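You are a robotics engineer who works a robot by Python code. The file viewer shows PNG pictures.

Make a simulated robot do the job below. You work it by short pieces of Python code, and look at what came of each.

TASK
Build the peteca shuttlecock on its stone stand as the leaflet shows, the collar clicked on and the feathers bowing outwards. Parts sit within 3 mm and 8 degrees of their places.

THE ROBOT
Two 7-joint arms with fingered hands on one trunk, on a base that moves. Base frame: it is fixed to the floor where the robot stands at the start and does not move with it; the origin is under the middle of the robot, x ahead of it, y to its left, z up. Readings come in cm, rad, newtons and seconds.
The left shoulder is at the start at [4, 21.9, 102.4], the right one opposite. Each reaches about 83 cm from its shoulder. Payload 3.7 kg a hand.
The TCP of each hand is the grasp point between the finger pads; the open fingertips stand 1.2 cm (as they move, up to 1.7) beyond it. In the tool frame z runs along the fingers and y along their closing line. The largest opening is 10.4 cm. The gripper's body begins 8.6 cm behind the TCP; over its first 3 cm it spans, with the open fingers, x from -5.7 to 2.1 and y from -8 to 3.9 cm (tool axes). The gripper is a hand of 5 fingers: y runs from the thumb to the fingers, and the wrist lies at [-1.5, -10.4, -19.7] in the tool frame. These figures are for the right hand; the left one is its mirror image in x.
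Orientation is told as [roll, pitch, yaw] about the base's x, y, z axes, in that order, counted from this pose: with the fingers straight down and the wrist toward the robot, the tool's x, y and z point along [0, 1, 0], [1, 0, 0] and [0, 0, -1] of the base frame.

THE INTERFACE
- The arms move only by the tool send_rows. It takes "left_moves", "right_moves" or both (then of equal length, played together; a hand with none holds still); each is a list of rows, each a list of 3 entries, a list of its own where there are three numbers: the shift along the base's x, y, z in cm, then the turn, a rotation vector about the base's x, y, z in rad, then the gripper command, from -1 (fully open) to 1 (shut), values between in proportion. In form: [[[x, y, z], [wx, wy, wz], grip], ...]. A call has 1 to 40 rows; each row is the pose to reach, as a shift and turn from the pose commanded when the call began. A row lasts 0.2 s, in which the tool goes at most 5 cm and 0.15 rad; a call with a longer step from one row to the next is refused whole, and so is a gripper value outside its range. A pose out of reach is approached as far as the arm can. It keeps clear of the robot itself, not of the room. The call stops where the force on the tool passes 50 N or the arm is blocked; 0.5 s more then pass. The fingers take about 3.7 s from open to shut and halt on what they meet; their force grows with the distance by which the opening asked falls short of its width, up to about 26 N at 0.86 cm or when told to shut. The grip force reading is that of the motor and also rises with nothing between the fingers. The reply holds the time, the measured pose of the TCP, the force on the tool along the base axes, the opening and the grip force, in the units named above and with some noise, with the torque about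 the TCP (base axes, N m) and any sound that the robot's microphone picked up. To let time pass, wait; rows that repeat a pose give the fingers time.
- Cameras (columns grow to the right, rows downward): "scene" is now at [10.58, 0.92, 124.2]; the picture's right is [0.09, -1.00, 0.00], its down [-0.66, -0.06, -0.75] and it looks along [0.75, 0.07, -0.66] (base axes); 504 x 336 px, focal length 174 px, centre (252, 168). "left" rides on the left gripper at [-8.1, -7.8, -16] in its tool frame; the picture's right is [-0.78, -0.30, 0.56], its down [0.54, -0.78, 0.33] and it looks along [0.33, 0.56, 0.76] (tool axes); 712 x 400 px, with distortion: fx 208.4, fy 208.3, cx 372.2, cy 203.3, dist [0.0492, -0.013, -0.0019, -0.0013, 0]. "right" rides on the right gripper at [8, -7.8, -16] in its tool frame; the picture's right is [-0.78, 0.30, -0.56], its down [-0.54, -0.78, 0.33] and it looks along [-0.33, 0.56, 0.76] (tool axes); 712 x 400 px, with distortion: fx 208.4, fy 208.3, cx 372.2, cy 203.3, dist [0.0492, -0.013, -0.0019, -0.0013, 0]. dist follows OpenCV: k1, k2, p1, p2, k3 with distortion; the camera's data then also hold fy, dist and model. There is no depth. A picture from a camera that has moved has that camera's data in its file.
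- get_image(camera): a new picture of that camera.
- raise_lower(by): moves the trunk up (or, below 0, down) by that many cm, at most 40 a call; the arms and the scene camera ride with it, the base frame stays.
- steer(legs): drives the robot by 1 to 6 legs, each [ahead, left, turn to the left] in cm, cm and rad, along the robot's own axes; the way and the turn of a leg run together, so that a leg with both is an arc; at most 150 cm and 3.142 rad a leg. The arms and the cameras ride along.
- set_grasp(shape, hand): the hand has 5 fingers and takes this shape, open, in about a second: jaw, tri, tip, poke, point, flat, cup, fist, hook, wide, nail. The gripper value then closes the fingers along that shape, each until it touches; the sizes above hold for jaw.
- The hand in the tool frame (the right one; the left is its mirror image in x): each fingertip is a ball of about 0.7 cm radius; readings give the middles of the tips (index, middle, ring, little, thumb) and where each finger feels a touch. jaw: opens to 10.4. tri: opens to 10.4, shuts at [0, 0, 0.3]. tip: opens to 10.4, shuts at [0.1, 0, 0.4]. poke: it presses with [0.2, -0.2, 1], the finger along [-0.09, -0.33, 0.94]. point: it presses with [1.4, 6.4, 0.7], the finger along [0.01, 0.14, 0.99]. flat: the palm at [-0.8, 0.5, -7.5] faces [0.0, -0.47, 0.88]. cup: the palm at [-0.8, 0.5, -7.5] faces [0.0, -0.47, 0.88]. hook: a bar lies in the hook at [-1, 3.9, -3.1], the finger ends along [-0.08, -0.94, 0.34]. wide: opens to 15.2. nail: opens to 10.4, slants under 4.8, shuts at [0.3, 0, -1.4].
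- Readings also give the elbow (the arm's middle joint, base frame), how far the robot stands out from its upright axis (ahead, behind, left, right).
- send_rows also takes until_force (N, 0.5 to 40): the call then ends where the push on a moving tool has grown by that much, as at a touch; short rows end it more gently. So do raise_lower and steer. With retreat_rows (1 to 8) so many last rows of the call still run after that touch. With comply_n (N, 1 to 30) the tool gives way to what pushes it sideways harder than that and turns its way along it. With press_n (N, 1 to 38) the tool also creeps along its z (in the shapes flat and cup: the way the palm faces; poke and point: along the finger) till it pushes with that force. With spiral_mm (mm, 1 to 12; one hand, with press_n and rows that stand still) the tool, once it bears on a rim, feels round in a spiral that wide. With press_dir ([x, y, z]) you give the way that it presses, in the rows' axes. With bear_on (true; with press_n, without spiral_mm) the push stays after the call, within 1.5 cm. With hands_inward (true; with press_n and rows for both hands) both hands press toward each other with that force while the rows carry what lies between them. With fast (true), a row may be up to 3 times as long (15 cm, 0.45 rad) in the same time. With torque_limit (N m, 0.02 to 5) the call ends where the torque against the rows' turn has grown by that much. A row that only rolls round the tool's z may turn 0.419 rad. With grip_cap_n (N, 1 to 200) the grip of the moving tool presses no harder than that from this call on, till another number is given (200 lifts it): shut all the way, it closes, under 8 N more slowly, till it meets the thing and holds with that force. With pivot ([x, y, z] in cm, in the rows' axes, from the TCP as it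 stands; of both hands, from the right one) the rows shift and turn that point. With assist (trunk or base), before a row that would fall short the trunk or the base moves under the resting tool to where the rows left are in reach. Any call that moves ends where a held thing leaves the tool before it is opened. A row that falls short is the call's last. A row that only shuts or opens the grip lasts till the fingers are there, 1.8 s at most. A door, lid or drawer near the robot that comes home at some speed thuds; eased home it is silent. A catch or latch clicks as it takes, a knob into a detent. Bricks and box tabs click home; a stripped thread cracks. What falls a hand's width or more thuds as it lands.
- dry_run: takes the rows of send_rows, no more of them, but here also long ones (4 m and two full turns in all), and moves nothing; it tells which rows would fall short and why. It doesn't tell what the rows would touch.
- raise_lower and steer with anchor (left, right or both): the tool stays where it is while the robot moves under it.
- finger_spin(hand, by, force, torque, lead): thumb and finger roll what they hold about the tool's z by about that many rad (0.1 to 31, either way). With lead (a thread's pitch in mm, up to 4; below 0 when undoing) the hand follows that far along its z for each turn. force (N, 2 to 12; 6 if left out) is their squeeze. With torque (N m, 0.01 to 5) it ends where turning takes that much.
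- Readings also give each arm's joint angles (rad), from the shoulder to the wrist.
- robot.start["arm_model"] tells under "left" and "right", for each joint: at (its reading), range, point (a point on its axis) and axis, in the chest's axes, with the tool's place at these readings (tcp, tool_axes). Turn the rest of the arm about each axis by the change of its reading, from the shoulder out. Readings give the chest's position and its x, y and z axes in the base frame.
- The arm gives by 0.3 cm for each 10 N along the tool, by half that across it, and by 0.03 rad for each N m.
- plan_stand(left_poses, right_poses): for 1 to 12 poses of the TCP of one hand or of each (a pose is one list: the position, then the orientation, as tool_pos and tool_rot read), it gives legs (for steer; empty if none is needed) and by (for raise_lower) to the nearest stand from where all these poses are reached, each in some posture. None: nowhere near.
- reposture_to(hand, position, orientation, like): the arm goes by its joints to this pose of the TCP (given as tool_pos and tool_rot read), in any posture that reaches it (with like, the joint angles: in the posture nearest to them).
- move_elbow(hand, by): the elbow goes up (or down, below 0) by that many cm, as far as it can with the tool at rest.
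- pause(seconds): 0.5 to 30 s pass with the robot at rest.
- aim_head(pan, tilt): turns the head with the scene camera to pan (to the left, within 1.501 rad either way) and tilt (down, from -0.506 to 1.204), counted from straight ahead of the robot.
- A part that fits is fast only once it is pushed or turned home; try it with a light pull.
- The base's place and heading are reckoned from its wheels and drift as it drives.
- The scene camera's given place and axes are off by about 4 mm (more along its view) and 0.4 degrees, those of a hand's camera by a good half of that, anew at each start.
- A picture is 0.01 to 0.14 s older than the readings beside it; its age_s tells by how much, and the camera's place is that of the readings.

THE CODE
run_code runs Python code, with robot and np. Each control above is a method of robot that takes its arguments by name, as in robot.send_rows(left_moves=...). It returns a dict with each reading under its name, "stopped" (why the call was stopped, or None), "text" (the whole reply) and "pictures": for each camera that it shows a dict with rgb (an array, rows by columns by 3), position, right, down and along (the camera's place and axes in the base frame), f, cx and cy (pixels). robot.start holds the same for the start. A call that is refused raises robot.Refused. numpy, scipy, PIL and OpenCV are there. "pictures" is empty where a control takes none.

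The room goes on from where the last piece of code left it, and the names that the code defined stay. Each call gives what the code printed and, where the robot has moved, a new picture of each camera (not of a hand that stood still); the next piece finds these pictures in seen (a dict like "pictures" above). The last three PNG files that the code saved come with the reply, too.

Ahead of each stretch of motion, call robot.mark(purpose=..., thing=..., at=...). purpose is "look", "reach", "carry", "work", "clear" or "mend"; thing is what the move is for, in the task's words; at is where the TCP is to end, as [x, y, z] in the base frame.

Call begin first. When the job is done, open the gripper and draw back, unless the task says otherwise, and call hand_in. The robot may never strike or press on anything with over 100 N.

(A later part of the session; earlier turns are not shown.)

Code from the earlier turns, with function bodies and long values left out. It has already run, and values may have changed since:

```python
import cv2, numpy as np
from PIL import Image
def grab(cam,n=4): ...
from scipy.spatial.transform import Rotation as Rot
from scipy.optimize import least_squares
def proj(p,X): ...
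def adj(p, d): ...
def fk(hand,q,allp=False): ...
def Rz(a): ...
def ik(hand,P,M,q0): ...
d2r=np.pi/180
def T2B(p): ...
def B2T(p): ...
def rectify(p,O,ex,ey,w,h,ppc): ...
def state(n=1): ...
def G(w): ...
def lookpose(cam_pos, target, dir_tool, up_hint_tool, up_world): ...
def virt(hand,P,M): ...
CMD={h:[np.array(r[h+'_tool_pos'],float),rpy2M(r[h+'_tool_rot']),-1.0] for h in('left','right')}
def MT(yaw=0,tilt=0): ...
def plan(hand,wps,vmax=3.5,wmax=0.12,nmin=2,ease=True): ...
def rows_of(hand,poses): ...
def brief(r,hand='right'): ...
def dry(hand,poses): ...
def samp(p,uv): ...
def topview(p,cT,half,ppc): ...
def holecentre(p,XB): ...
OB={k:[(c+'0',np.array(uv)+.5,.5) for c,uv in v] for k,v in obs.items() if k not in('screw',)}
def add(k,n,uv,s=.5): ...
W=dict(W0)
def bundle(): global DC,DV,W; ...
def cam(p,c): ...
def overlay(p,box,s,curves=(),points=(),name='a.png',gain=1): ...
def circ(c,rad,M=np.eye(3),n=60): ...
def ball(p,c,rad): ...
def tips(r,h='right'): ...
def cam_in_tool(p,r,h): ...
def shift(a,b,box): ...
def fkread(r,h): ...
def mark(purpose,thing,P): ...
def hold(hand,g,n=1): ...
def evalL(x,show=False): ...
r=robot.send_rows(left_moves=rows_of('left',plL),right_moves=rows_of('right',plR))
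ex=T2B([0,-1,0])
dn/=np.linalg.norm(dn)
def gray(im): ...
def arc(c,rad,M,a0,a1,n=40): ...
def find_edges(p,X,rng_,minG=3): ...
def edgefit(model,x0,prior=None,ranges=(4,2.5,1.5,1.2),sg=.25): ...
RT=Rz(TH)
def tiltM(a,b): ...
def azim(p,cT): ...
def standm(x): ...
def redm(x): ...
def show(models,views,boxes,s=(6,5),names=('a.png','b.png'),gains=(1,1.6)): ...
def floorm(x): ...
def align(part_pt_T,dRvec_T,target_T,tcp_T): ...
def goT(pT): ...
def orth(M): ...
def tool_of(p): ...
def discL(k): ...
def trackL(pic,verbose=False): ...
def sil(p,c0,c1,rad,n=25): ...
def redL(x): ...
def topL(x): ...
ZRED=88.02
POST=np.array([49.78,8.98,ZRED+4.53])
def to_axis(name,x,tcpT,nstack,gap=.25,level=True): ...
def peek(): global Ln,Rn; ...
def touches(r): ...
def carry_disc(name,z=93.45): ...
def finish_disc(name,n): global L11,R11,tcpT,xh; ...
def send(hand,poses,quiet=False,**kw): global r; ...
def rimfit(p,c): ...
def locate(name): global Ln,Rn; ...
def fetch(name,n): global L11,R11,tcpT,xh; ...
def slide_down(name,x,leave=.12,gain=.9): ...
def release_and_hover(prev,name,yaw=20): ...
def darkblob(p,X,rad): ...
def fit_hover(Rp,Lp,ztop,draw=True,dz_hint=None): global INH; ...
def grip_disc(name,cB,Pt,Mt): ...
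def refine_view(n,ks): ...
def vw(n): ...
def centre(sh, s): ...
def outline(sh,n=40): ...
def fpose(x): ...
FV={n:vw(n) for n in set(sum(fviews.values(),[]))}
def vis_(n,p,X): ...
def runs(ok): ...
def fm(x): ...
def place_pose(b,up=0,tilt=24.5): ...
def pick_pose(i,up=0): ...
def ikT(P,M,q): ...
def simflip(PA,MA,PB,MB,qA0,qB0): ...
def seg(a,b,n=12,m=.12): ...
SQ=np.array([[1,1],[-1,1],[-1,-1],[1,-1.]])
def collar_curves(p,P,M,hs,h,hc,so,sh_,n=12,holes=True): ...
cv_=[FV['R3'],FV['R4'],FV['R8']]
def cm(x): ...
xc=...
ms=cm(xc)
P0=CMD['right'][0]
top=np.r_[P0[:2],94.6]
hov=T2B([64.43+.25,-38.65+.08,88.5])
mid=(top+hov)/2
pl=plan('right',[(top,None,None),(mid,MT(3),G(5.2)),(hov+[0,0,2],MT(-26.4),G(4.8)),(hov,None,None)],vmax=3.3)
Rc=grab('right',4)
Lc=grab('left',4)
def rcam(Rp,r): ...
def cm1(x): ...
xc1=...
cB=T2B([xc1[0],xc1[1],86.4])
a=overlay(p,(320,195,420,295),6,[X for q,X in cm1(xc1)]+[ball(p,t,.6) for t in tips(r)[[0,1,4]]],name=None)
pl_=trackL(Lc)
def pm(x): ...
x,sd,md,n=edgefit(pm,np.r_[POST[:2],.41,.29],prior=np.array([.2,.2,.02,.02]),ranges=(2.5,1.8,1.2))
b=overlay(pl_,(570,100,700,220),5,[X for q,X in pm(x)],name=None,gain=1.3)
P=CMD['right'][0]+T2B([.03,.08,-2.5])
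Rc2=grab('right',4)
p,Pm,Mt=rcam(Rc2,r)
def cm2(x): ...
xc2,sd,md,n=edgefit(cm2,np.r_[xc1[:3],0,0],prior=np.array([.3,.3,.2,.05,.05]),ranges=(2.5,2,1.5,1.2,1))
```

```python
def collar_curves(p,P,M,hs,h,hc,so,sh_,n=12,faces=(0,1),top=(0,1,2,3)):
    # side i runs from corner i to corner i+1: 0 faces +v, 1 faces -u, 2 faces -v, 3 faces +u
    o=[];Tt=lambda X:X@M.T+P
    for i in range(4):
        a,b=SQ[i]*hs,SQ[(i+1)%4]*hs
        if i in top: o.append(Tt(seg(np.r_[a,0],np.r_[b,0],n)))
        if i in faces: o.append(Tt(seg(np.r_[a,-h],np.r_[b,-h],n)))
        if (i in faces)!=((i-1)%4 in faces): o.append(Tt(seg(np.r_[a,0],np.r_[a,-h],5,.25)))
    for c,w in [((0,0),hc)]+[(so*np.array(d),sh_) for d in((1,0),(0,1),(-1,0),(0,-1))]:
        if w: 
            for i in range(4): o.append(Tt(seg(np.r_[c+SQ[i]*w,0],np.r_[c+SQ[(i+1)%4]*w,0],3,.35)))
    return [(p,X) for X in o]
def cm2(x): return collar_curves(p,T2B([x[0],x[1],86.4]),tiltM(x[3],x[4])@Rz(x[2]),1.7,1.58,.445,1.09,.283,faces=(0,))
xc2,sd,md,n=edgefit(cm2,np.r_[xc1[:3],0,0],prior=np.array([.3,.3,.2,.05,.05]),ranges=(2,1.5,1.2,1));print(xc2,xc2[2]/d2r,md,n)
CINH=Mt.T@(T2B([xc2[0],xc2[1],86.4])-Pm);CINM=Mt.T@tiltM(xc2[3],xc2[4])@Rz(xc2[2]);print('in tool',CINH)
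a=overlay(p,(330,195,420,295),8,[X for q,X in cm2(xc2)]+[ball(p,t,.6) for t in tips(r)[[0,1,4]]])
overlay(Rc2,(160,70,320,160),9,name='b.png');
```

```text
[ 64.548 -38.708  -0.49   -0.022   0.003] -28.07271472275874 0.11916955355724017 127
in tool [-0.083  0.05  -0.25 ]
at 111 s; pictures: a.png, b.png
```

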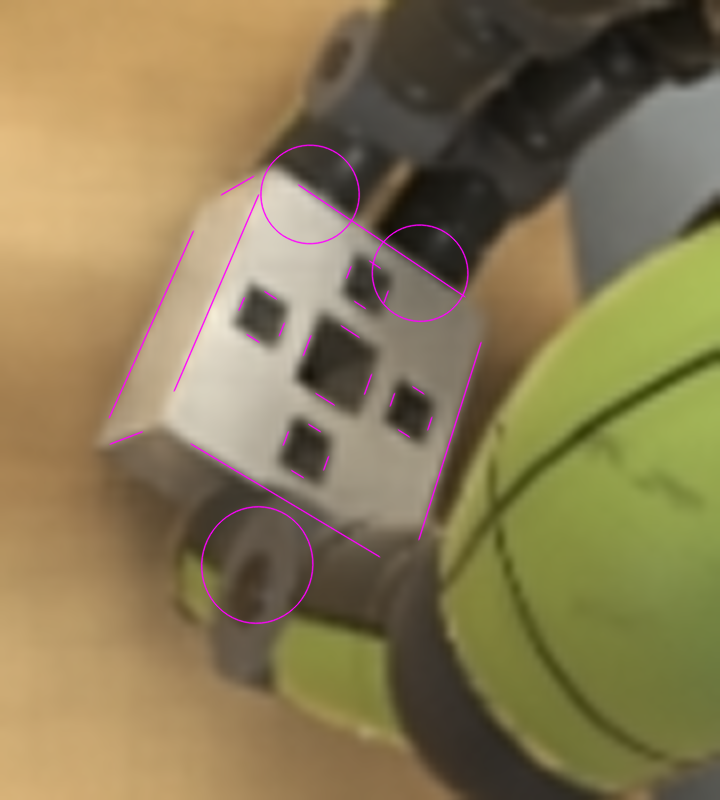

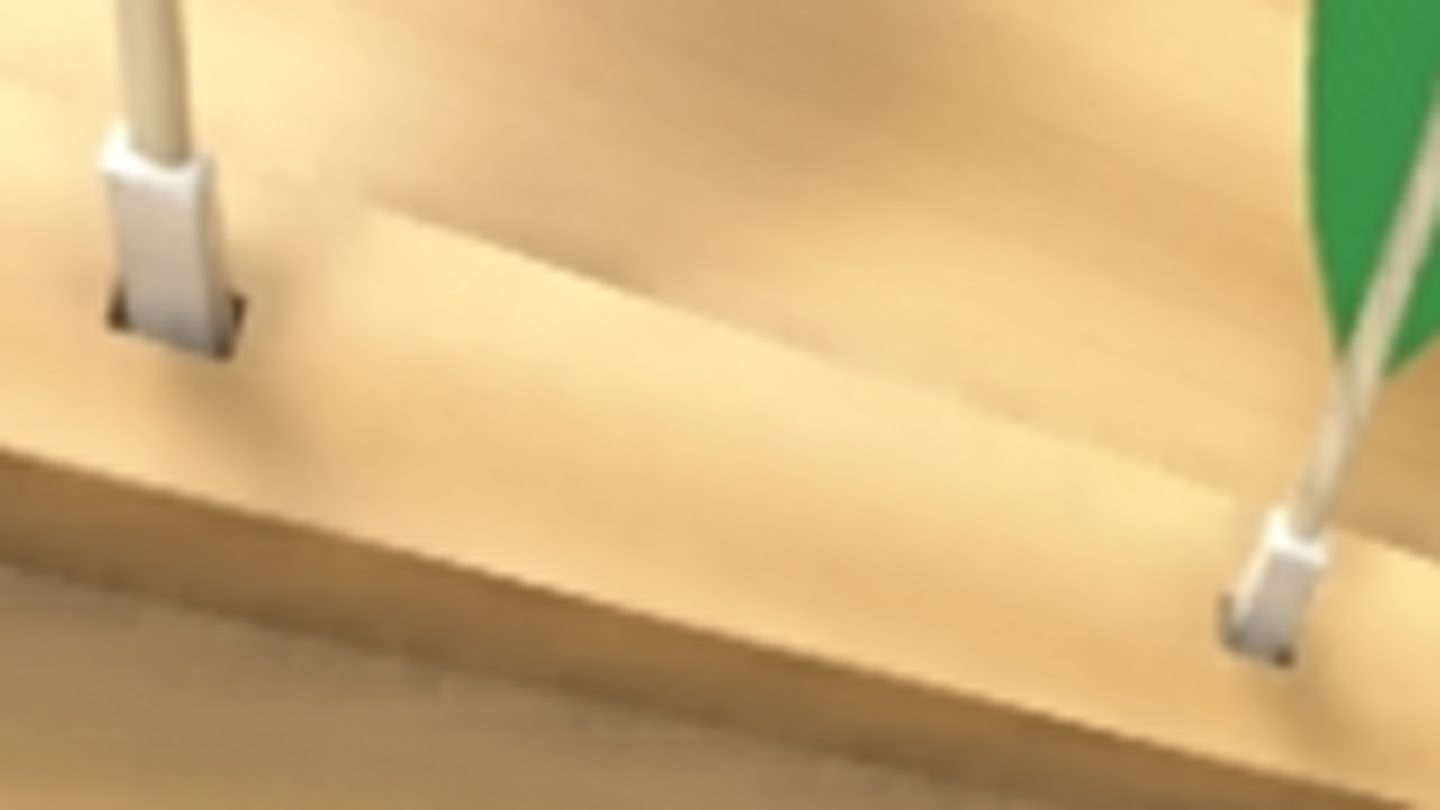

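```python
P0=CMD['right'][0];e=np.array([50.04,9.13,94.3])
pl=plan('right',[(P0+[0,0,3],None,None),(T2B([56,-12,95.8]),MT(-10),None),(T2B(e+[0,0,1]),MT(-1),None),(T2B(e),None,None)],vmax=3.2)
assert 'every row' in dry('right',pl)
mark("carry","collar",pl[-1][0]);send('right',pl)
def fit_collar(Rp,Lp,stack=True):
    global CINH,CINM
    pL=trackL(Lp);pR0,Pm,Mt=rcam(Rp,r);c0=B2T(Pm+Mt@CINH);yaw0=Rot.from_matrix(RT.T@Mt@CINM).as_rotvec()[2]
    def model(x):
        pR=adj(pR0,np.r_[x[8],x[9],0,0,0,0]);c=T2B([x[0],x[1],ZRED+2.4]);d=T2B(x[2:5]);M=tiltM(x[5],x[6])@Rz(x[7]);aL=azim(pL,POST);aR=azim(pR,POST)
        return [(pL,arc(c,2.5,RT,aL-75,aL+75,50)),(pR,arc(c,2.5,RT,aR-70,aR+50,40)),(pL,arc(c-[0,0,.6],2.5,RT,aL-75,aL+75,50)+T2B([x[12],x[13],0])),(pR,arc(c-[0,0,.6],2.5,RT,aR-70,aR+50,40)+T2B([x[12],x[13],0]))]+collar_curves(pL,d,M,x[10],x[11],.445,1.09,.283,20,faces=(0,))+collar_curves(pR,d,M,x[10],x[11],.445,1.09,.283,faces=(0,),top=(0,2,3))
    fits=[edgefit(model,np.r_[POST[:2],c0+d,0,0,yaw0,0,0,1.7,1.58,0,0],prior=np.array([.1,.1,.5,.5,.5,.1,.1,.1,.15,.15,.01,.02,.04,.04]),ranges=(2.5,2,1.6,1.2,1.0)) for d in([0,0,0],[.15,0,0],[-.15,0,0],[0,0,.2],[0,0,-.2])]
    x,sd,m,n=max(fits,key=lambda f:f[3]-300*f[2]);print([(f[3],round(f[2],2)) for f in fits])
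    print('stack',x[:2],'collar',x[2:5],'tilt',x[5:7],'yaw',round(x[7]/d2r,1),'cam',x[8:10],'size',x[10:12],'tool',B2T(Pm));print('sd',sd[:8])
    M=tiltM(x[5],x[6])@Rz(x[7]);CINH=Mt.T@(T2B(x[2:5])-Pm);CINM=Mt.T@M
    ms=model(x);a=overlay(ms[1][0],(315,205,405,280),8,[X for q,X in ms if q is not pL],name=None);b=overlay(pL,(575,75,705,195),5,[X for q,X in ms if q is pL],name=None,gain=1.5)
    Image.fromarray(np.hstack([a,b])).save('c.png');bot=x[2:5]-x[11]*B2T(M[:,2]);print('bottom offset',bot-POST,'in hand',CINH)
    return x,bot,B2T(Pm)
R12=grab('right',4);L12=grab('left',4);xk,bot,tcpT=fit_collar(R12,L12)
```

```text
20 rows: every row is in reach
right fingertips at the last pose, as now bent (base frame): [[48.5, 20.9, 94.1], [48.8, 19.2, 94.1], [46.4, 17.1, 100.7], [46.5, 16.0, 101.2], [44.4, 19.2, 94.2]]
stopped None | T [49.71  8.99 94.54] err [-0.33 -0.14  0.24] [ 0.     0.005 -0.004] F [ 0.6 -0.2  0.6] w 2.72 gf 17.9 q [1.592, 0.059, -1.655, 1.979, -2.185, 1.719, -1.22]
    right_fingertips: [[0.8, 2.21, 0.41], [-1.01, 2.13, 0.43], [-2.49, -0.34, -6.67], [-3.73, -0.58, -7.09], [-0.06, -2.19, 0.27]]
    right_touch: [[0.75, 1.7, 0.36], [-0.85, 1.51, 0.43], -, -, [-0.19, -1.79, 0.31]]
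    right joints allow a turn about the tool's z of: [5.411, -1.396]
    chest position: [10.98, 4.1, 116.46]
[(466, 0.13), (466, 0.13), (467, 0.13), (466, 0.13), (376, 0.14)]
stack [49.789  8.824] collar [49.582  9.017 95.057] tilt [-0.006  0.013] yaw -1.4 cam [-0.007  0.042] size [1.699 1.558] tool [49.68   9.036 94.595]
sd [0.006 0.007 0.008 0.017 0.013 0.002 0.003 0.003]
bottom offset [-0.197  0.056  0.949] in hand [-0.022 -0.101 -0.462]
at 116 s; pictures: scene, right, c.png
```

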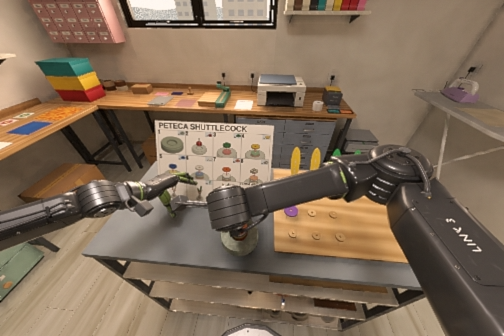

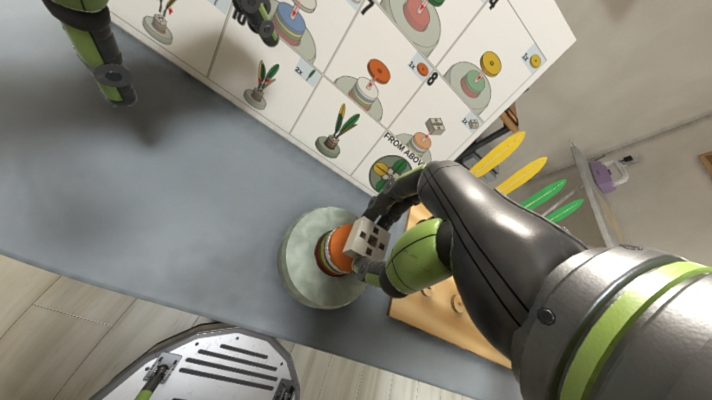

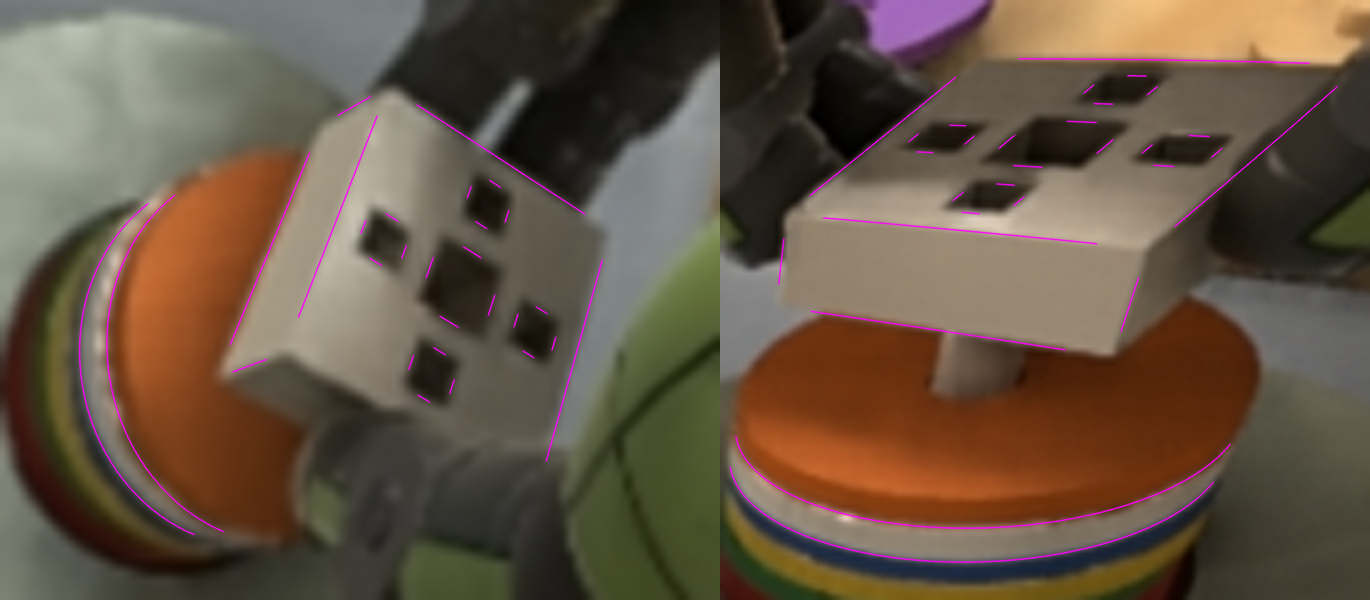

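```python
P,M=align(bot,[-xk[5],-xk[6],-1.0*d2r],POST+[-.03,-.02,.22],tcpT);print(B2T(P-CMD['right'][0]))
mark("carry","collar",P);send('right',plan('right',[(P,M,None)],vmax=.5))
R13=grab('right',4);L13=grab('left',4);xk,bot,tcpT=fit_collar(R13,L13)
```

```text
[ 0.153 -0.084 -0.727]
stopped None | T [49.97  8.93 93.75] err [-0.22 -0.11  0.18] [ 0.001  0.004 -0.001] F [ 1.1  0.6 -0.3] w 2.72 gf 18.2 q [1.578, 0.063, -1.679, 1.981, -2.22, 1.712, -1.194]
    right_fingertips: [[0.8, 2.21, 0.41], [-1.01, 2.13, 0.43], [-2.49, -0.34, -6.67], [-3.73, -0.58, -7.09], [-0.06, -2.19, 0.27]]
    right_touch: [[0.78, 1.7, 0.34], [-0.9, 1.53, 0.42], -, -, [-0.1, -1.78, 0.28]]
    right joints allow a turn about the tool's z of: [5.411, -1.396]
    chest position: [10.96, 4.12, 116.46]
[(467, 0.12), (466, 0.13), (464, 0.12), (467, 0.13), (466, 0.13)]
stack [49.779  8.818] collar [49.838  8.912 94.187] tilt [ 0.004 -0.   ] yaw -2.1 cam [-0.03   0.019] size [1.695 1.569] tool [49.929  8.912 93.744]
sd [0.006 0.006 0.007 0.016 0.013 0.003 0.003 0.002]
bottom offset [ 0.081 -0.033  0.067] in hand [-0.    -0.087 -0.444]
at 117 s; pictures: scene, right, c.png
```

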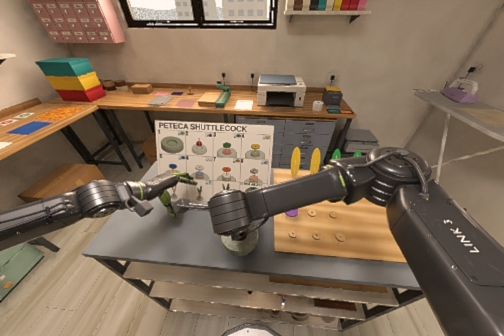

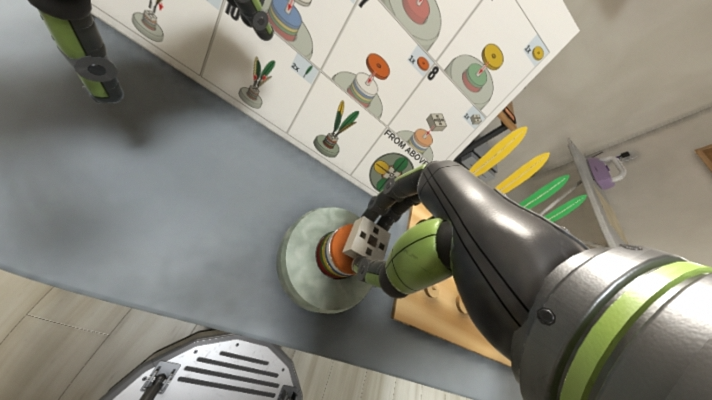

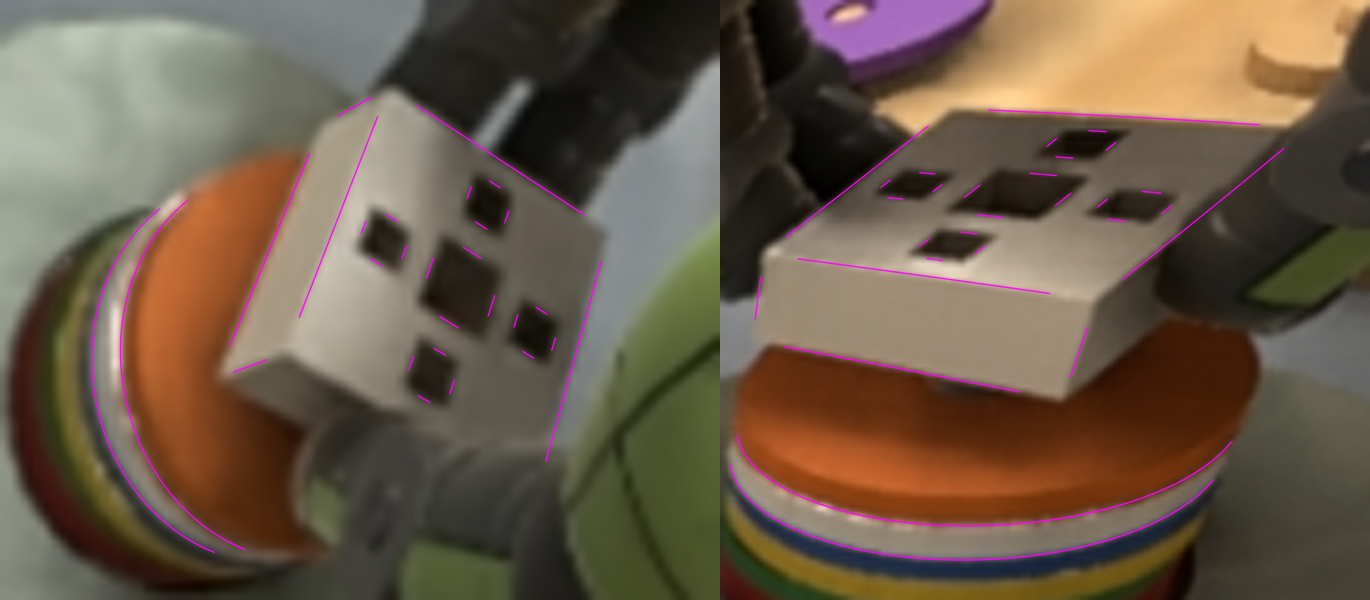

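```python
P0,M0,g=CMD['right'];zs=np.r_[0,np.arange(.1,1.96,.115)]
pl=[(P0+T2B([-.08,.02,-z]),M0,g) for z in zs]
mark("work","collar",pl[-1][0]);send('right',pl,until_force=9)
print(r['text'])
R14=grab('right',4);L14=grab('left',4);xk,bot,tcpT=fit_collar(R14,L14)
```

```text
stopped None | T [49.89  8.94 92.34] err [-0.22 -0.12  0.71] [ 0.003  0.002 -0.001] F [-0.  -1.1  8.1] w 2.77 gf 18.3 q [1.553, 0.059, -1.714, 1.974, -2.257, 1.691, -1.18]
    right_fingertips: [[0.8, 2.21, 0.41], [-1.01, 2.13, 0.43], [-2.49, -0.34, -6.67], [-3.73, -0.58, -7.09], [0.03, -2.28, 0.21]]
    right_touch: [[0.8, 1.59, 0.36], [-0.92, 1.58, 0.42], -, -, [-0.03, -1.78, 0.39]]
    right joints allow a turn about the tool's z of: [4.712, -1.396]
    chest position: [10.76, 3.9, 116.51]
    heard: snap
clock: 121.0
left_tool_pos: [49.17, 39.51, 93.72]
left_tool_rot: [-0.162, -0.317, -0.093]
left_ft_force: [0.0, -0.9, -0.2]
left_torque: [0.01, 0.0, -0.01]
left_width: 10.36
left_grasp_force: 0.1
left_shape: jaw
left_fingertips: [[-0.61, 5.79, 0.28], [1.05, 5.93, 0.44], [2.76, 5.97, -0.08], [4.34, 5.68, -1.93], [-0.02, -5.91, 0.17]]
left_joint angles: [1.035, 1.468, -1.295, 2.185, 0.906, -0.482, 0.757]
left_elbow: [7.34, 57.59, 114.25]
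right_tool_pos: [46.74, 19.61, 92.34]
right_tool_rot: [0.009, -0.011, 0.184]
right_ft_force: [0.2, -1.1, 8.1]
right_torque: [-0.03, 0.07, -0.01]
right_width: 2.77
right_grasp_force: 18.3
right_shape: tri
right_fingertips: [[0.8, 2.21, 0.41], [-1.01, 2.13, 0.43], [-2.49, -0.34, -6.67], [-3.73, -0.58, -7.09], [0.03, -2.28, 0.21]]
right_touch: [[0.8, 1.59, 0.36], [-0.92, 1.58, 0.42], -, -, [-0.03, -1.78, 0.39]]
right_joint angles: [1.553, 0.059, -1.714, 1.974, -2.257, 1.691, -1.18]
right_elbow: [50.44, -9.67, 115.94]
right joints allow a turn about the tool's z of: [4.712, -1.396]
trunk travel left (down, up): [-40.1, 7.0]
robot x, y, heading: [10.82, 3.94, 0.215]
stands out: [52.6, 34.3, 60.2, 28.2]
chest position: [10.76, 3.9, 116.51]
chest axes: [[0.9756, 0.2197, -0.0007], [-0.2197, 0.9756, -0.0018], [0.0003, 0.0019, 1.0]]
head pan, tilt: [0.094, 0.721]
heard: snap
[(469, 0.12), (469, 0.13), (469, 0.13), (469, 0.13), (469, 0.13)]
stack [49.784  8.85 ] collar [49.802  8.93  92.705] tilt [-0.002  0.001] yaw -2.4 cam [-0.019  0.031] size [1.702 1.543] tool [49.882  8.964 92.274]
sd [0.007 0.006 0.008 0.017 0.015 0.003 0.004 0.003]
bottom offset [ 0.042 -0.025 -1.387] in hand [-0.033 -0.073 -0.433]
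at 121 s; pictures: scene, right, c.png
```

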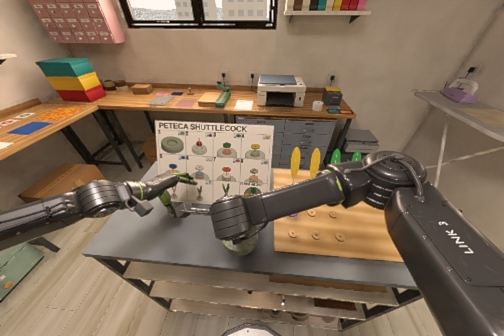

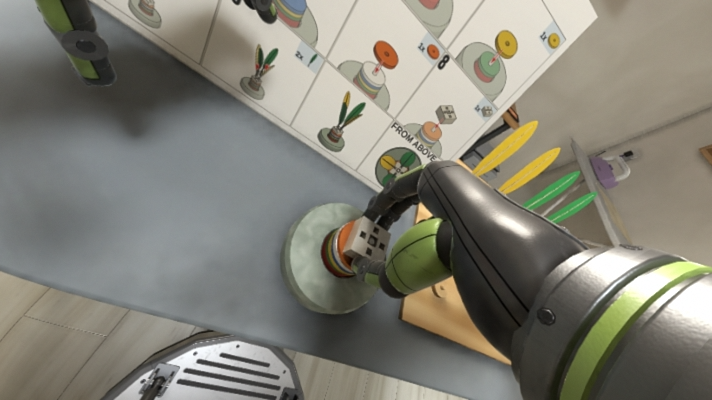

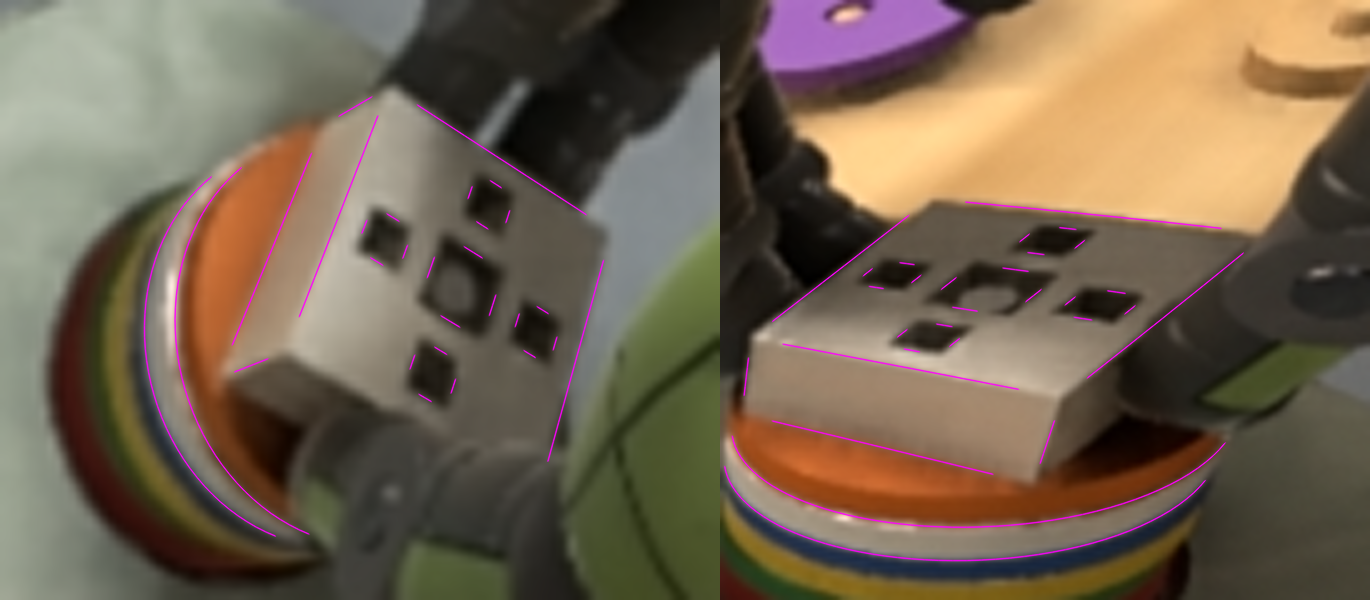

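```python
P=CMD['right'][0]+[0,0,.82];mark("work","collar",P)
send('right',plan('right',[(P,None,None)],vmax=.25,ease=False),until_force=14)
R15=grab('right',4);L15=grab('left',4)
print('red rim',shift(L14,L15,(590,196,650,206)),'collar',shift(L14,L15,(590,120,660,165)),'stand',shift(L14,L15,(590,222,700,270)))
Image.fromarray(np.hstack([overlay(p,(565,100,695,220),5,name=None,gain=1.6) for p in(L14,L15)])).save('a.png')
```

```text
stopped None | T [49.87  8.88 92.58] err [-0.25 -0.19  0.13] [ 0.001  0.004 -0.001] F [ 0.3  0.  -0.7] w 2.77 gf 17.5 q [1.562, 0.061, -1.705, 1.977, -2.243, 1.698, -1.182]
    right_fingertips: [[0.8, 2.21, 0.41], [-1.01, 2.13, 0.43], [-2.49, -0.34, -6.67], [-3.73, -0.58, -7.09], [0.03, -2.28, 0.21]]
    right_touch: [[0.88, 1.59, 0.55], [-0.89, 1.53, 0.38], -, -, [-0.04, -1.83, 0.31]]
    right joints allow a turn about the tool's z of: [4.712, -1.396]
    chest position: [10.9, 3.97, 116.42]
red rim (array([1.485, 1.938], dtype=float32), 0.9062398610404376) collar (array([ 2.571, -3.843], dtype=float32), 0.991193027168938) stand (array([0.753, 0.317], dtype=float32), 0.9920464802592863)
at 122 s; pictures: scene, right, a.png
```

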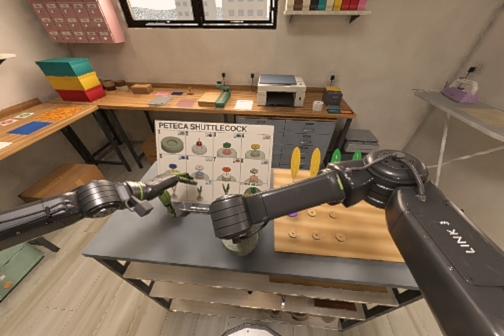

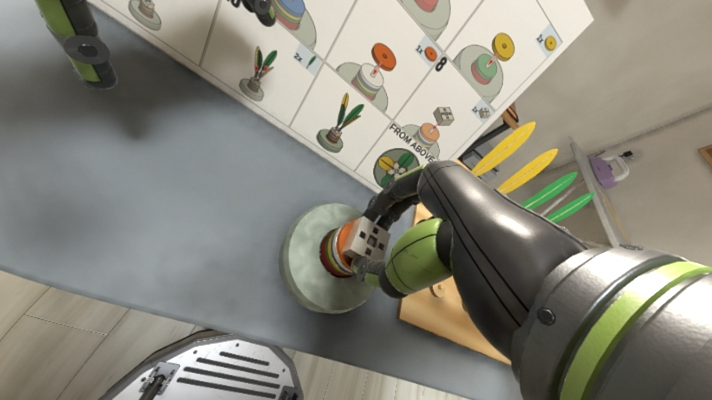

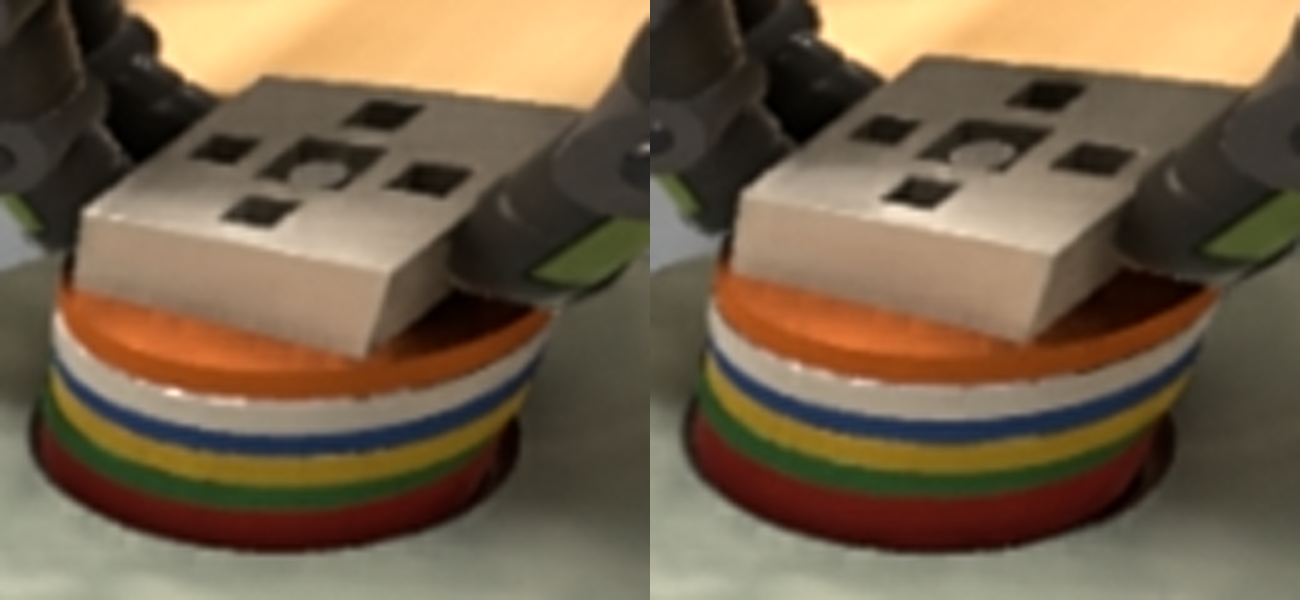

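```python
P=CMD['right'][0]+T2B([.02,0,-.42]);mark("work","collar",P)
send('right',plan('right',[(P,None,None)],vmax=.2,ease=False),until_force=8)
e=T2B([52,3,98.5]);mark("clear","collar",e)
send('right',hold('right',G(4.8),1),quiet=True)
send('right',plan('right',[(CMD['right'][0]+[0,0,2.6],None,None),(e,MT(0,4),G(4.0))],vmax=2.5))
R16=grab('right',4);L16=grab('left',6);r16=r
overlay(L16,(565,100,695,220),7,name='a.png',gain=1.2)
def place_pose(b,up=0,tilt=24.0):
    rad=1.08+3.45+.15;return T2B([49.8+rad*np.cos(b*d2r),9+rad*np.sin(b*d2r),92.7+1.1+10.1+.3+up]),MT(b,tilt),0.5
for gam,v0 in((22,1.4),(28,1.4),(28,-2),(33,0),(33,-3)):
    print('turn',gam,v0);A=Rz(gam*d2r);cb=np.array([11.6,v0,116.3])
    for nm,ps in [('pick0',pick_pose(0)),('pick3',pick_pose(3)),('pickup3',(pick_pose(3)[0]+T2B([2.3,0,5]),MT(0,25)))]+[('pl%d'%b,place_pose(b-2.4)) for b in(-180,-90,90)]:
        q0=np.array([1.6,.8,-1.6,1.2,-1.7,1.5,-2.5])
        if nm.startswith('pl'): q0=np.array([1.65,.5,-1.45,1.8,-1.5,1.6,np.clip(-1.3-int(nm[2:])*d2r,-2.8,2.8)])
        q,e_=ik('right',A.T@(B2T(ps[0])-cb),A.T@RT.T@ps[1],q0);print('  ',nm,q.round(2),round(e_,2),'elbow',(A@fk('right',q,True)[2][3]+cb).round(0))
    q,e_=ik('left',A.T@(B2T(CMD['left'][0])-cb),A.T@RT.T@CMD['left'][1],np.array(r['left_joint angles']));print('   left',q.round(2),round(e_,2),(A@fk('left',q,True)[2][3]+cb).round(0))
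```

```text
stopped None | T [49.8   9.02 92.34] err [-0.34 -0.04  0.31] [ 0.001  0.004 -0.001] F [ 0.2 -0.5  1.5] w 2.77 gf 18.2 q [1.557, 0.056, -1.712, 1.974, -2.25, 1.695, -1.18]
    right_fingertips: [[0.8, 2.21, 0.41], [-1.01, 2.13, 0.43], [-2.49, -0.34, -6.67], [-3.73, -0.58, -7.09], [0.03, -2.28, 0.21]]
    right_touch: [[0.88, 1.64, 0.34], [-0.91, 1.65, 0.47], -, -, [0.11, -1.82, 0.25]]
    right joints allow a turn about the tool's z of: [4.712, -1.396]
    chest position: [10.88, 3.96, 116.42]
stopped None | T [51.81  2.81 98.8 ] err [-0.19 -0.19  0.3 ] [ 0.003 -0.001 -0.002] F [-0.5  0.9  0.2] w 4.08 gf 0.1 q [1.663, 0.297, -1.566, 2.058, -2.046, 1.663, -1.4]
    right_fingertips: [[0.88, 2.64, 0.45], [-0.89, 2.66, 0.37], [-2.43, -0.67, -5.58], [-3.53, -0.86, -6.15], [-0.03, -2.73, 0.35]]
    right joints allow a turn about the tool's z of: [5.236, -1.222]
    chest position: [10.9, 3.93, 116.42]
turn 22 1.4
   pick0 [ 1.64  0.83 -1.56  1.2  -1.69  1.49 -2.39] 0.0 elbow [ 53. -29. 118.]
   pick3 [ 1.64  1.18 -1.55  1.05 -1.65  1.46 -2.89] 0.0 elbow [ 47. -39. 117.]
   pickup3 [ 1.75  1.05 -1.54  0.81 -1.67  1.56 -3.  ] 0.0 elbow [ 49. -36. 119.]
   pl-180 [ 1.69  0.42 -1.37  1.94 -1.16  1.67  2.  ] 0.0 elbow [ 55. -17. 120.]
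   pl-90 [ 1.79  0.6  -1.47  2.03 -1.23  1.9   0.34] 0.0 elbow [ 54. -23. 123.]
   pl90 [ 1.68  0.4  -1.38  1.76 -1.47  1.56 -2.91] 0.0 elbow [ 55. -16. 120.]
   left [ 1.23  0.87 -1.39  1.87  1.13 -0.6   0.44] 0.0 [ 18.  52. 109.]
turn 28 1.4
   pick0 [ 1.65  1.02 -1.56  1.32 -1.7   1.5  -2.35] 0.0 elbow [ 54. -30. 118.]
   pick3 [ 1.65  1.36 -1.55  1.15 -1.66  1.47 -2.87] 0.0 elbow [ 47. -39. 117.]
   pickup3 [ 1.77  1.24 -1.52  0.94 -1.7   1.59 -2.97] 0.0 elbow [ 50. -37. 119.]
   pl-180 [ 1.7   0.55 -1.37  2.03 -1.14  1.66  2.07] 0.0 elbow [ 57. -16. 120.]
   pl-90 [ 1.8   0.73 -1.47  2.12 -1.2   1.91  0.4 ] 0.0 elbow [ 56. -22. 122.]
   pl90 [ 1.68  0.54 -1.38  1.86 -1.47  1.57 -2.84] 0.0 elbow [ 57. -16. 120.]
   left [ 1.25  0.71 -1.4   1.77  1.2  -0.61  0.34] 0.0 [ 17.  51. 109.]
turn 28 -2
   pick0 [ 1.64  0.94 -1.57  1.3  -1.7   1.51 -2.29] 0.0 elbow [ 55. -32. 118.]
   pick3 [ 1.65  1.33 -1.55  1.21 -1.66  1.48 -2.78] 0.0 elbow [ 48. -42. 117.]
   pickup3 [ 1.76  1.22 -1.53  1.02 -1.69  1.59 -2.87] 0.0 elbow [ 50. -39. 119.]
   pl-180 [ 1.7   0.44 -1.37  1.92 -1.17  1.66  2.07] 0.0 elbow [ 57. -16. 120.]
   pl-90 [ 1.79  0.61 -1.48  2.03 -1.21  1.9   0.42] 0.0 elbow [ 56. -22. 123.]
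   pl90 [ 1.69  0.44 -1.39  1.75 -1.49  1.56 -2.85] 0.0 elbow [ 57. -16. 120.]
   left [ 1.22  0.75 -1.34  1.72  1.35 -0.62  0.15] 0.0 [ 16.  48. 108.]
turn 33 0
   pick0 [ 1.65  1.14 -1.56  1.4  -1.71  1.52 -2.3 ] 0.0 elbow [ 55. -31. 118.]
   pick3 [ 1.66  1.5  -1.54  1.24 -1.67  1.49 -2.83] 0.0 elbow [ 48. -40. 117.]
   pickup3 [ 1.77  1.39 -1.5   1.05 -1.72  1.62 -2.92] 0.0 elbow [ 50. -38. 118.]
   pl-180 [ 1.71  0.61 -1.37  2.06 -1.14  1.65  2.12] 0.0 elbow [ 58. -16. 120.]
   pl-90 [ 1.81  0.79 -1.47  2.16 -1.18  1.91  0.47] 0.0 elbow [ 58. -21. 122.]
   pl90 [ 1.69  0.61 -1.38  1.89 -1.47  1.57 -2.79] 0.0 elbow [ 58. -16. 120.]
   left [ 1.24  0.6  -1.37  1.66  1.32 -0.63  0.17] 0.0 [ 16.  48. 108.]
turn 33 -3
   pick0 [ 1.65  1.06 -1.57  1.38 -1.71  1.52 -2.25] 0.0 elbow [ 56. -32. 118.]
   pick3 [ 1.66  1.47 -1.54  1.29 -1.68  1.49 -2.75] 0.0 elbow [ 48. -43. 117.]
   pickup3 [ 1.76  1.36 -1.5   1.12 -1.72  1.62 -2.83] 0.0 elbow [ 51. -41. 118.]
   pl-180 [ 1.7   0.52 -1.38  1.96 -1.17  1.65  2.12] 0.0 elbow [ 58. -16. 120.]
   pl-90 [ 1.8   0.69 -1.48  2.07 -1.19  1.9   0.48] 0.0 elbow [ 58. -21. 122.]
   pl90 [ 1.69  0.52 -1.39  1.8  -1.49  1.57 -2.8 ] 0.0 elbow [ 58. -16. 120.]
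   left [ 1.21  0.62 -1.3   1.61  1.43 -0.66  0.01] 0.0 [ 15.  45. 107.]
at 127 s; pictures: scene, right, a.png
```

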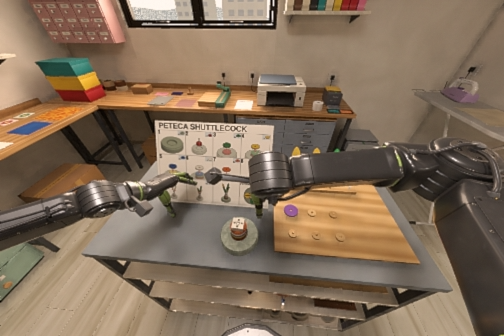

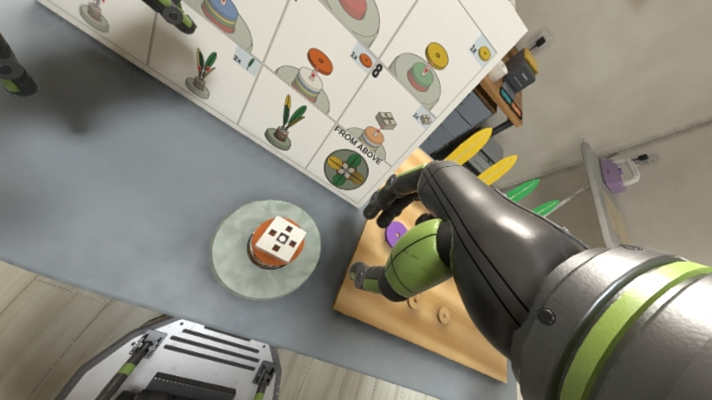

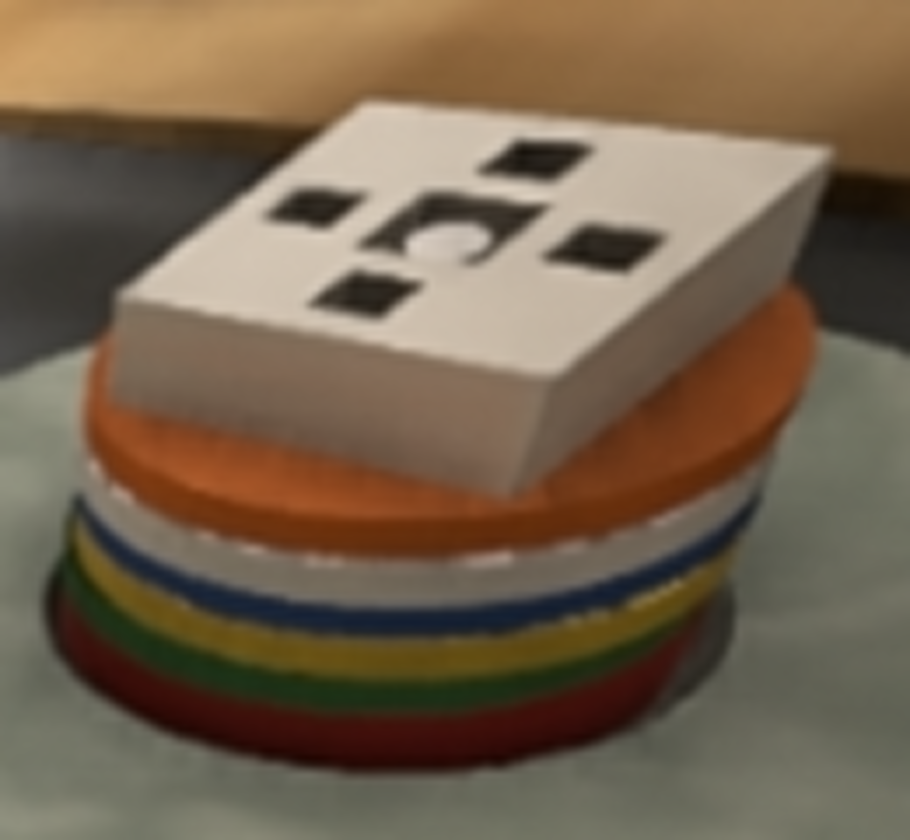

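```python
mark("reach","yellow feather",CMD['right'][0])
r=robot.steer(legs=[[-1.25,-3.85,0.558]],anchor="both");print(r['text']);brief(r);brief(r,'left');r17=r
R17=grab('right',4);L17=grab('left',6)
```

```text
clock: 131.8
left_tool_pos: [48.92, 39.87, 93.57]
left_tool_rot: [-0.164, -0.315, -0.079]
left_ft_force: [0.0, 0.1, 0.3]
left_torque: [-0.02, -0.04, 0.01]
left_width: 10.36
left_grasp_force: 0.1
left_shape: jaw
left_fingertips: [[-0.61, 5.79, 0.28], [1.05, 5.93, 0.44], [2.76, 5.97, -0.08], [4.34, 5.68, -1.93], [-0.02, -5.91, 0.17]]
left_joint angles: [1.25, 0.653, -1.36, 1.635, 1.422, -0.63, 0.061]
left_elbow: [3.87, 48.42, 108.55]
right_tool_pos: [49.91, 14.39, 98.6]
right_tool_rot: [0.004, 0.072, 0.232]
right_ft_force: [0.8, 0.0, -0.1]
right_torque: [0.02, 0.0, 0.02]
right_width: 4.08
right_grasp_force: 0.1
right_shape: tri
right_fingertips: [[0.88, 2.64, 0.45], [-0.89, 2.66, 0.37], [-2.43, -0.67, -5.58], [-3.53, -0.86, -6.15], [-0.03, -2.73, 0.35]]
right_joint angles: [1.655, 0.777, -1.539, 2.391, -1.96, 1.897, -1.054]
right_elbow: [61.77, -10.55, 118.65]
trunk travel left (down, up): [-40.1, 7.0]
robot x, y, heading: [11.17, -0.36, 0.791]
stands out: [62.5, 34.2, 46.8, 49.0]
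chest position: [11.89, -0.13, 116.32]
chest axes: [[0.7038, 0.7104, -0.0023], [-0.7104, 0.7038, 0.0001], [0.0017, 0.0016, 1.0]]
head pan, tilt: [0.094, 0.721]
stopped None | T [51.85  3.16 98.6 ] err [-0.15  0.16  0.1 ] [0.004 0.002 0.012] F [ 0.8 -0.2 -0.1] w 4.08 gf 0.1 q [1.655, 0.777, -1.539, 2.391, -1.96, 1.897, -1.054]
    right_fingertips: [[0.88, 2.64, 0.45], [-0.89, 2.66, 0.37], [-2.43, -0.67, -5.58], [-3.53, -0.86, -6.15], [-0.03, -2.73, 0.35]]
    chest position: [11.89, -0.13, 116.32]
stopped None | T [56.44 28.24 93.57] err [-0.35  0.47  0.08] [0.001 0.003 0.008] F [0.  0.1 0.3] w 10.36 gf 0.1 q [1.25, 0.653, -1.36, 1.635, 1.422, -0.63, 0.061]
    right_fingertips: [[0.88, 2.64, 0.45], [-0.89, 2.66, 0.37], [-2.43, -0.67, -5.58], [-3.53, -0.86, -6.15], [-0.03, -2.73, 0.35]]
    chest position: [11.89, -0.13, 116.32]
at 132 s; pictures: scene
```

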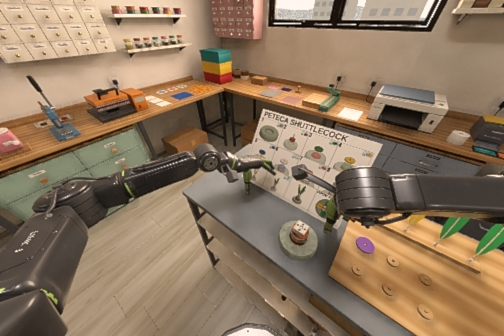

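```python
nl=np.cross(ex,dn)
LFK=[k for k in W if k.startswith('lf')]
REFS={}
def patch(p,c0,hw,ppc=16,s=1.6): return cv2.GaussianBlur(rectify(p,c0-hw*(ex+dn),ex,dn,2*hw,2*hw,ppc).astype(np.float32),(0,0),s)
for k in LFK:
    ns=[n for n in('R6','L6','L1') if n in [o[0] for o in OB[k]]]
    if ns: REFS[k]=patch(vw(ns[0]),W[k],2.0)
def leaf_matches(q,mg=1.25):
    o=[]
    for k,ref in REFS.items():
        c0=W[k]
        if (c0-q['position'])@q['along']<8: continue
        uv=proj(q,[c0+2.2*(s1*ex+s2*dn) for s1 in(-1,1) for s2 in(-1,1)])
        if uv.min()<1 or uv[:,0].max()>711 or uv[:,1].max()>399: continue
        m=cv2.matchTemplate(patch(q,c0,2+mg),ref,cv2.TM_CCOEFF_NORMED);y,x=np.unravel_index(m.argmax(),m.shape)
        if m.max()<.92 or not(0<x<m.shape[1]-1 and 0<y<m.shape[0]-1): continue
        sx=.5*(m[y,x-1]-m[y,x+1])/(m[y,x-1]-2*m[y,x]+m[y,x+1]);sy=.5*(m[y-1,x]-m[y+1,x])/(m[y-1,x]-2*m[y,x]+m[y+1,x])
        o.append((c0,proj(q,c0+ex*((x+sx)/16-mg)+dn*((y+sy)/16-mg))[0]))
    return o
def moved(p,A,t):
    q=dict(p);q['position']=A@p['position']+t
    for k in('right','down','along'): q[k]=A@np.array(p[k])
    return q
qs=[cam(R17,'R'),cam(L17,'L')];mm=[leaf_matches(q) for q in qs];print([len(m) for m in mm])
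c0=T2B([50,9,95])
def fixT(x): A=Rz(x[3]);return A,c0-A@c0+x[:3]
def f(x):
    o=[x[4:]/np.tile([.07,.07,.07,.0012,.0012,.0012],2),x[2:3]/.05]
    for i,(q,m) in enumerate(zip(qs,mm)): o.append(((proj(adj(moved(q,*fixT(x)),x[4+6*i:10+6*i]),[a for a,b in m])-[b for a,b in m])/.3).ravel())
    return np.concatenate(o)
s=least_squares(f,np.zeros(16),loss='soft_l1',x_scale='jac');print(s.x[:4].round(4),B2T(s.x[:3]),s.x[4:].round(3),np.sqrt(np.mean(s.fun**2)))
FIX=fixT(s.x);L17w=adj(moved(qs[1],*FIX),s.x[10:16]);R17w=adj(moved(qs[0],*FIX),s.x[4:10])
def cm3(x): return sum([collar_curves(p,T2B(x[:3]),RT@Rz(x[3]),1.7,1.58,.445,1.09,.283,faces=fc) for p,fc in((L17w,(0,1)),(R17w,(1,)))],[])
x3,sd,md,n=edgefit(cm3,[49.8,8.95,92.7,-.04],ranges=(3,2,1.5,1.2,1));print(x3,x3[3]/d2r,md,n)
ms=cm3(x3);Image.fromarray(np.hstack([overlay(p,tuple((proj(p,T2B(x3[:3]))[0].astype(int)[[0,1,0,1]]+[-60,-50,60,60])),5,[X for q,X in ms if q is p],name=None) for p in(R17w,L17w)])).save('a.png')
```

```text
[6, 12]
[-0.074  0.056  0.004 -0.002] [-0.06   0.071  0.004] [-0.04   0.031 -0.007 -0.    -0.    -0.001 -0.02  -0.057  0.014  0.    -0.     0.   ] 0.2603338152737288
[49.798  9.011 92.76  -0.041] -2.3420147570611034 0.12127528583245142 258
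at 132 s; pictures: a.png
```

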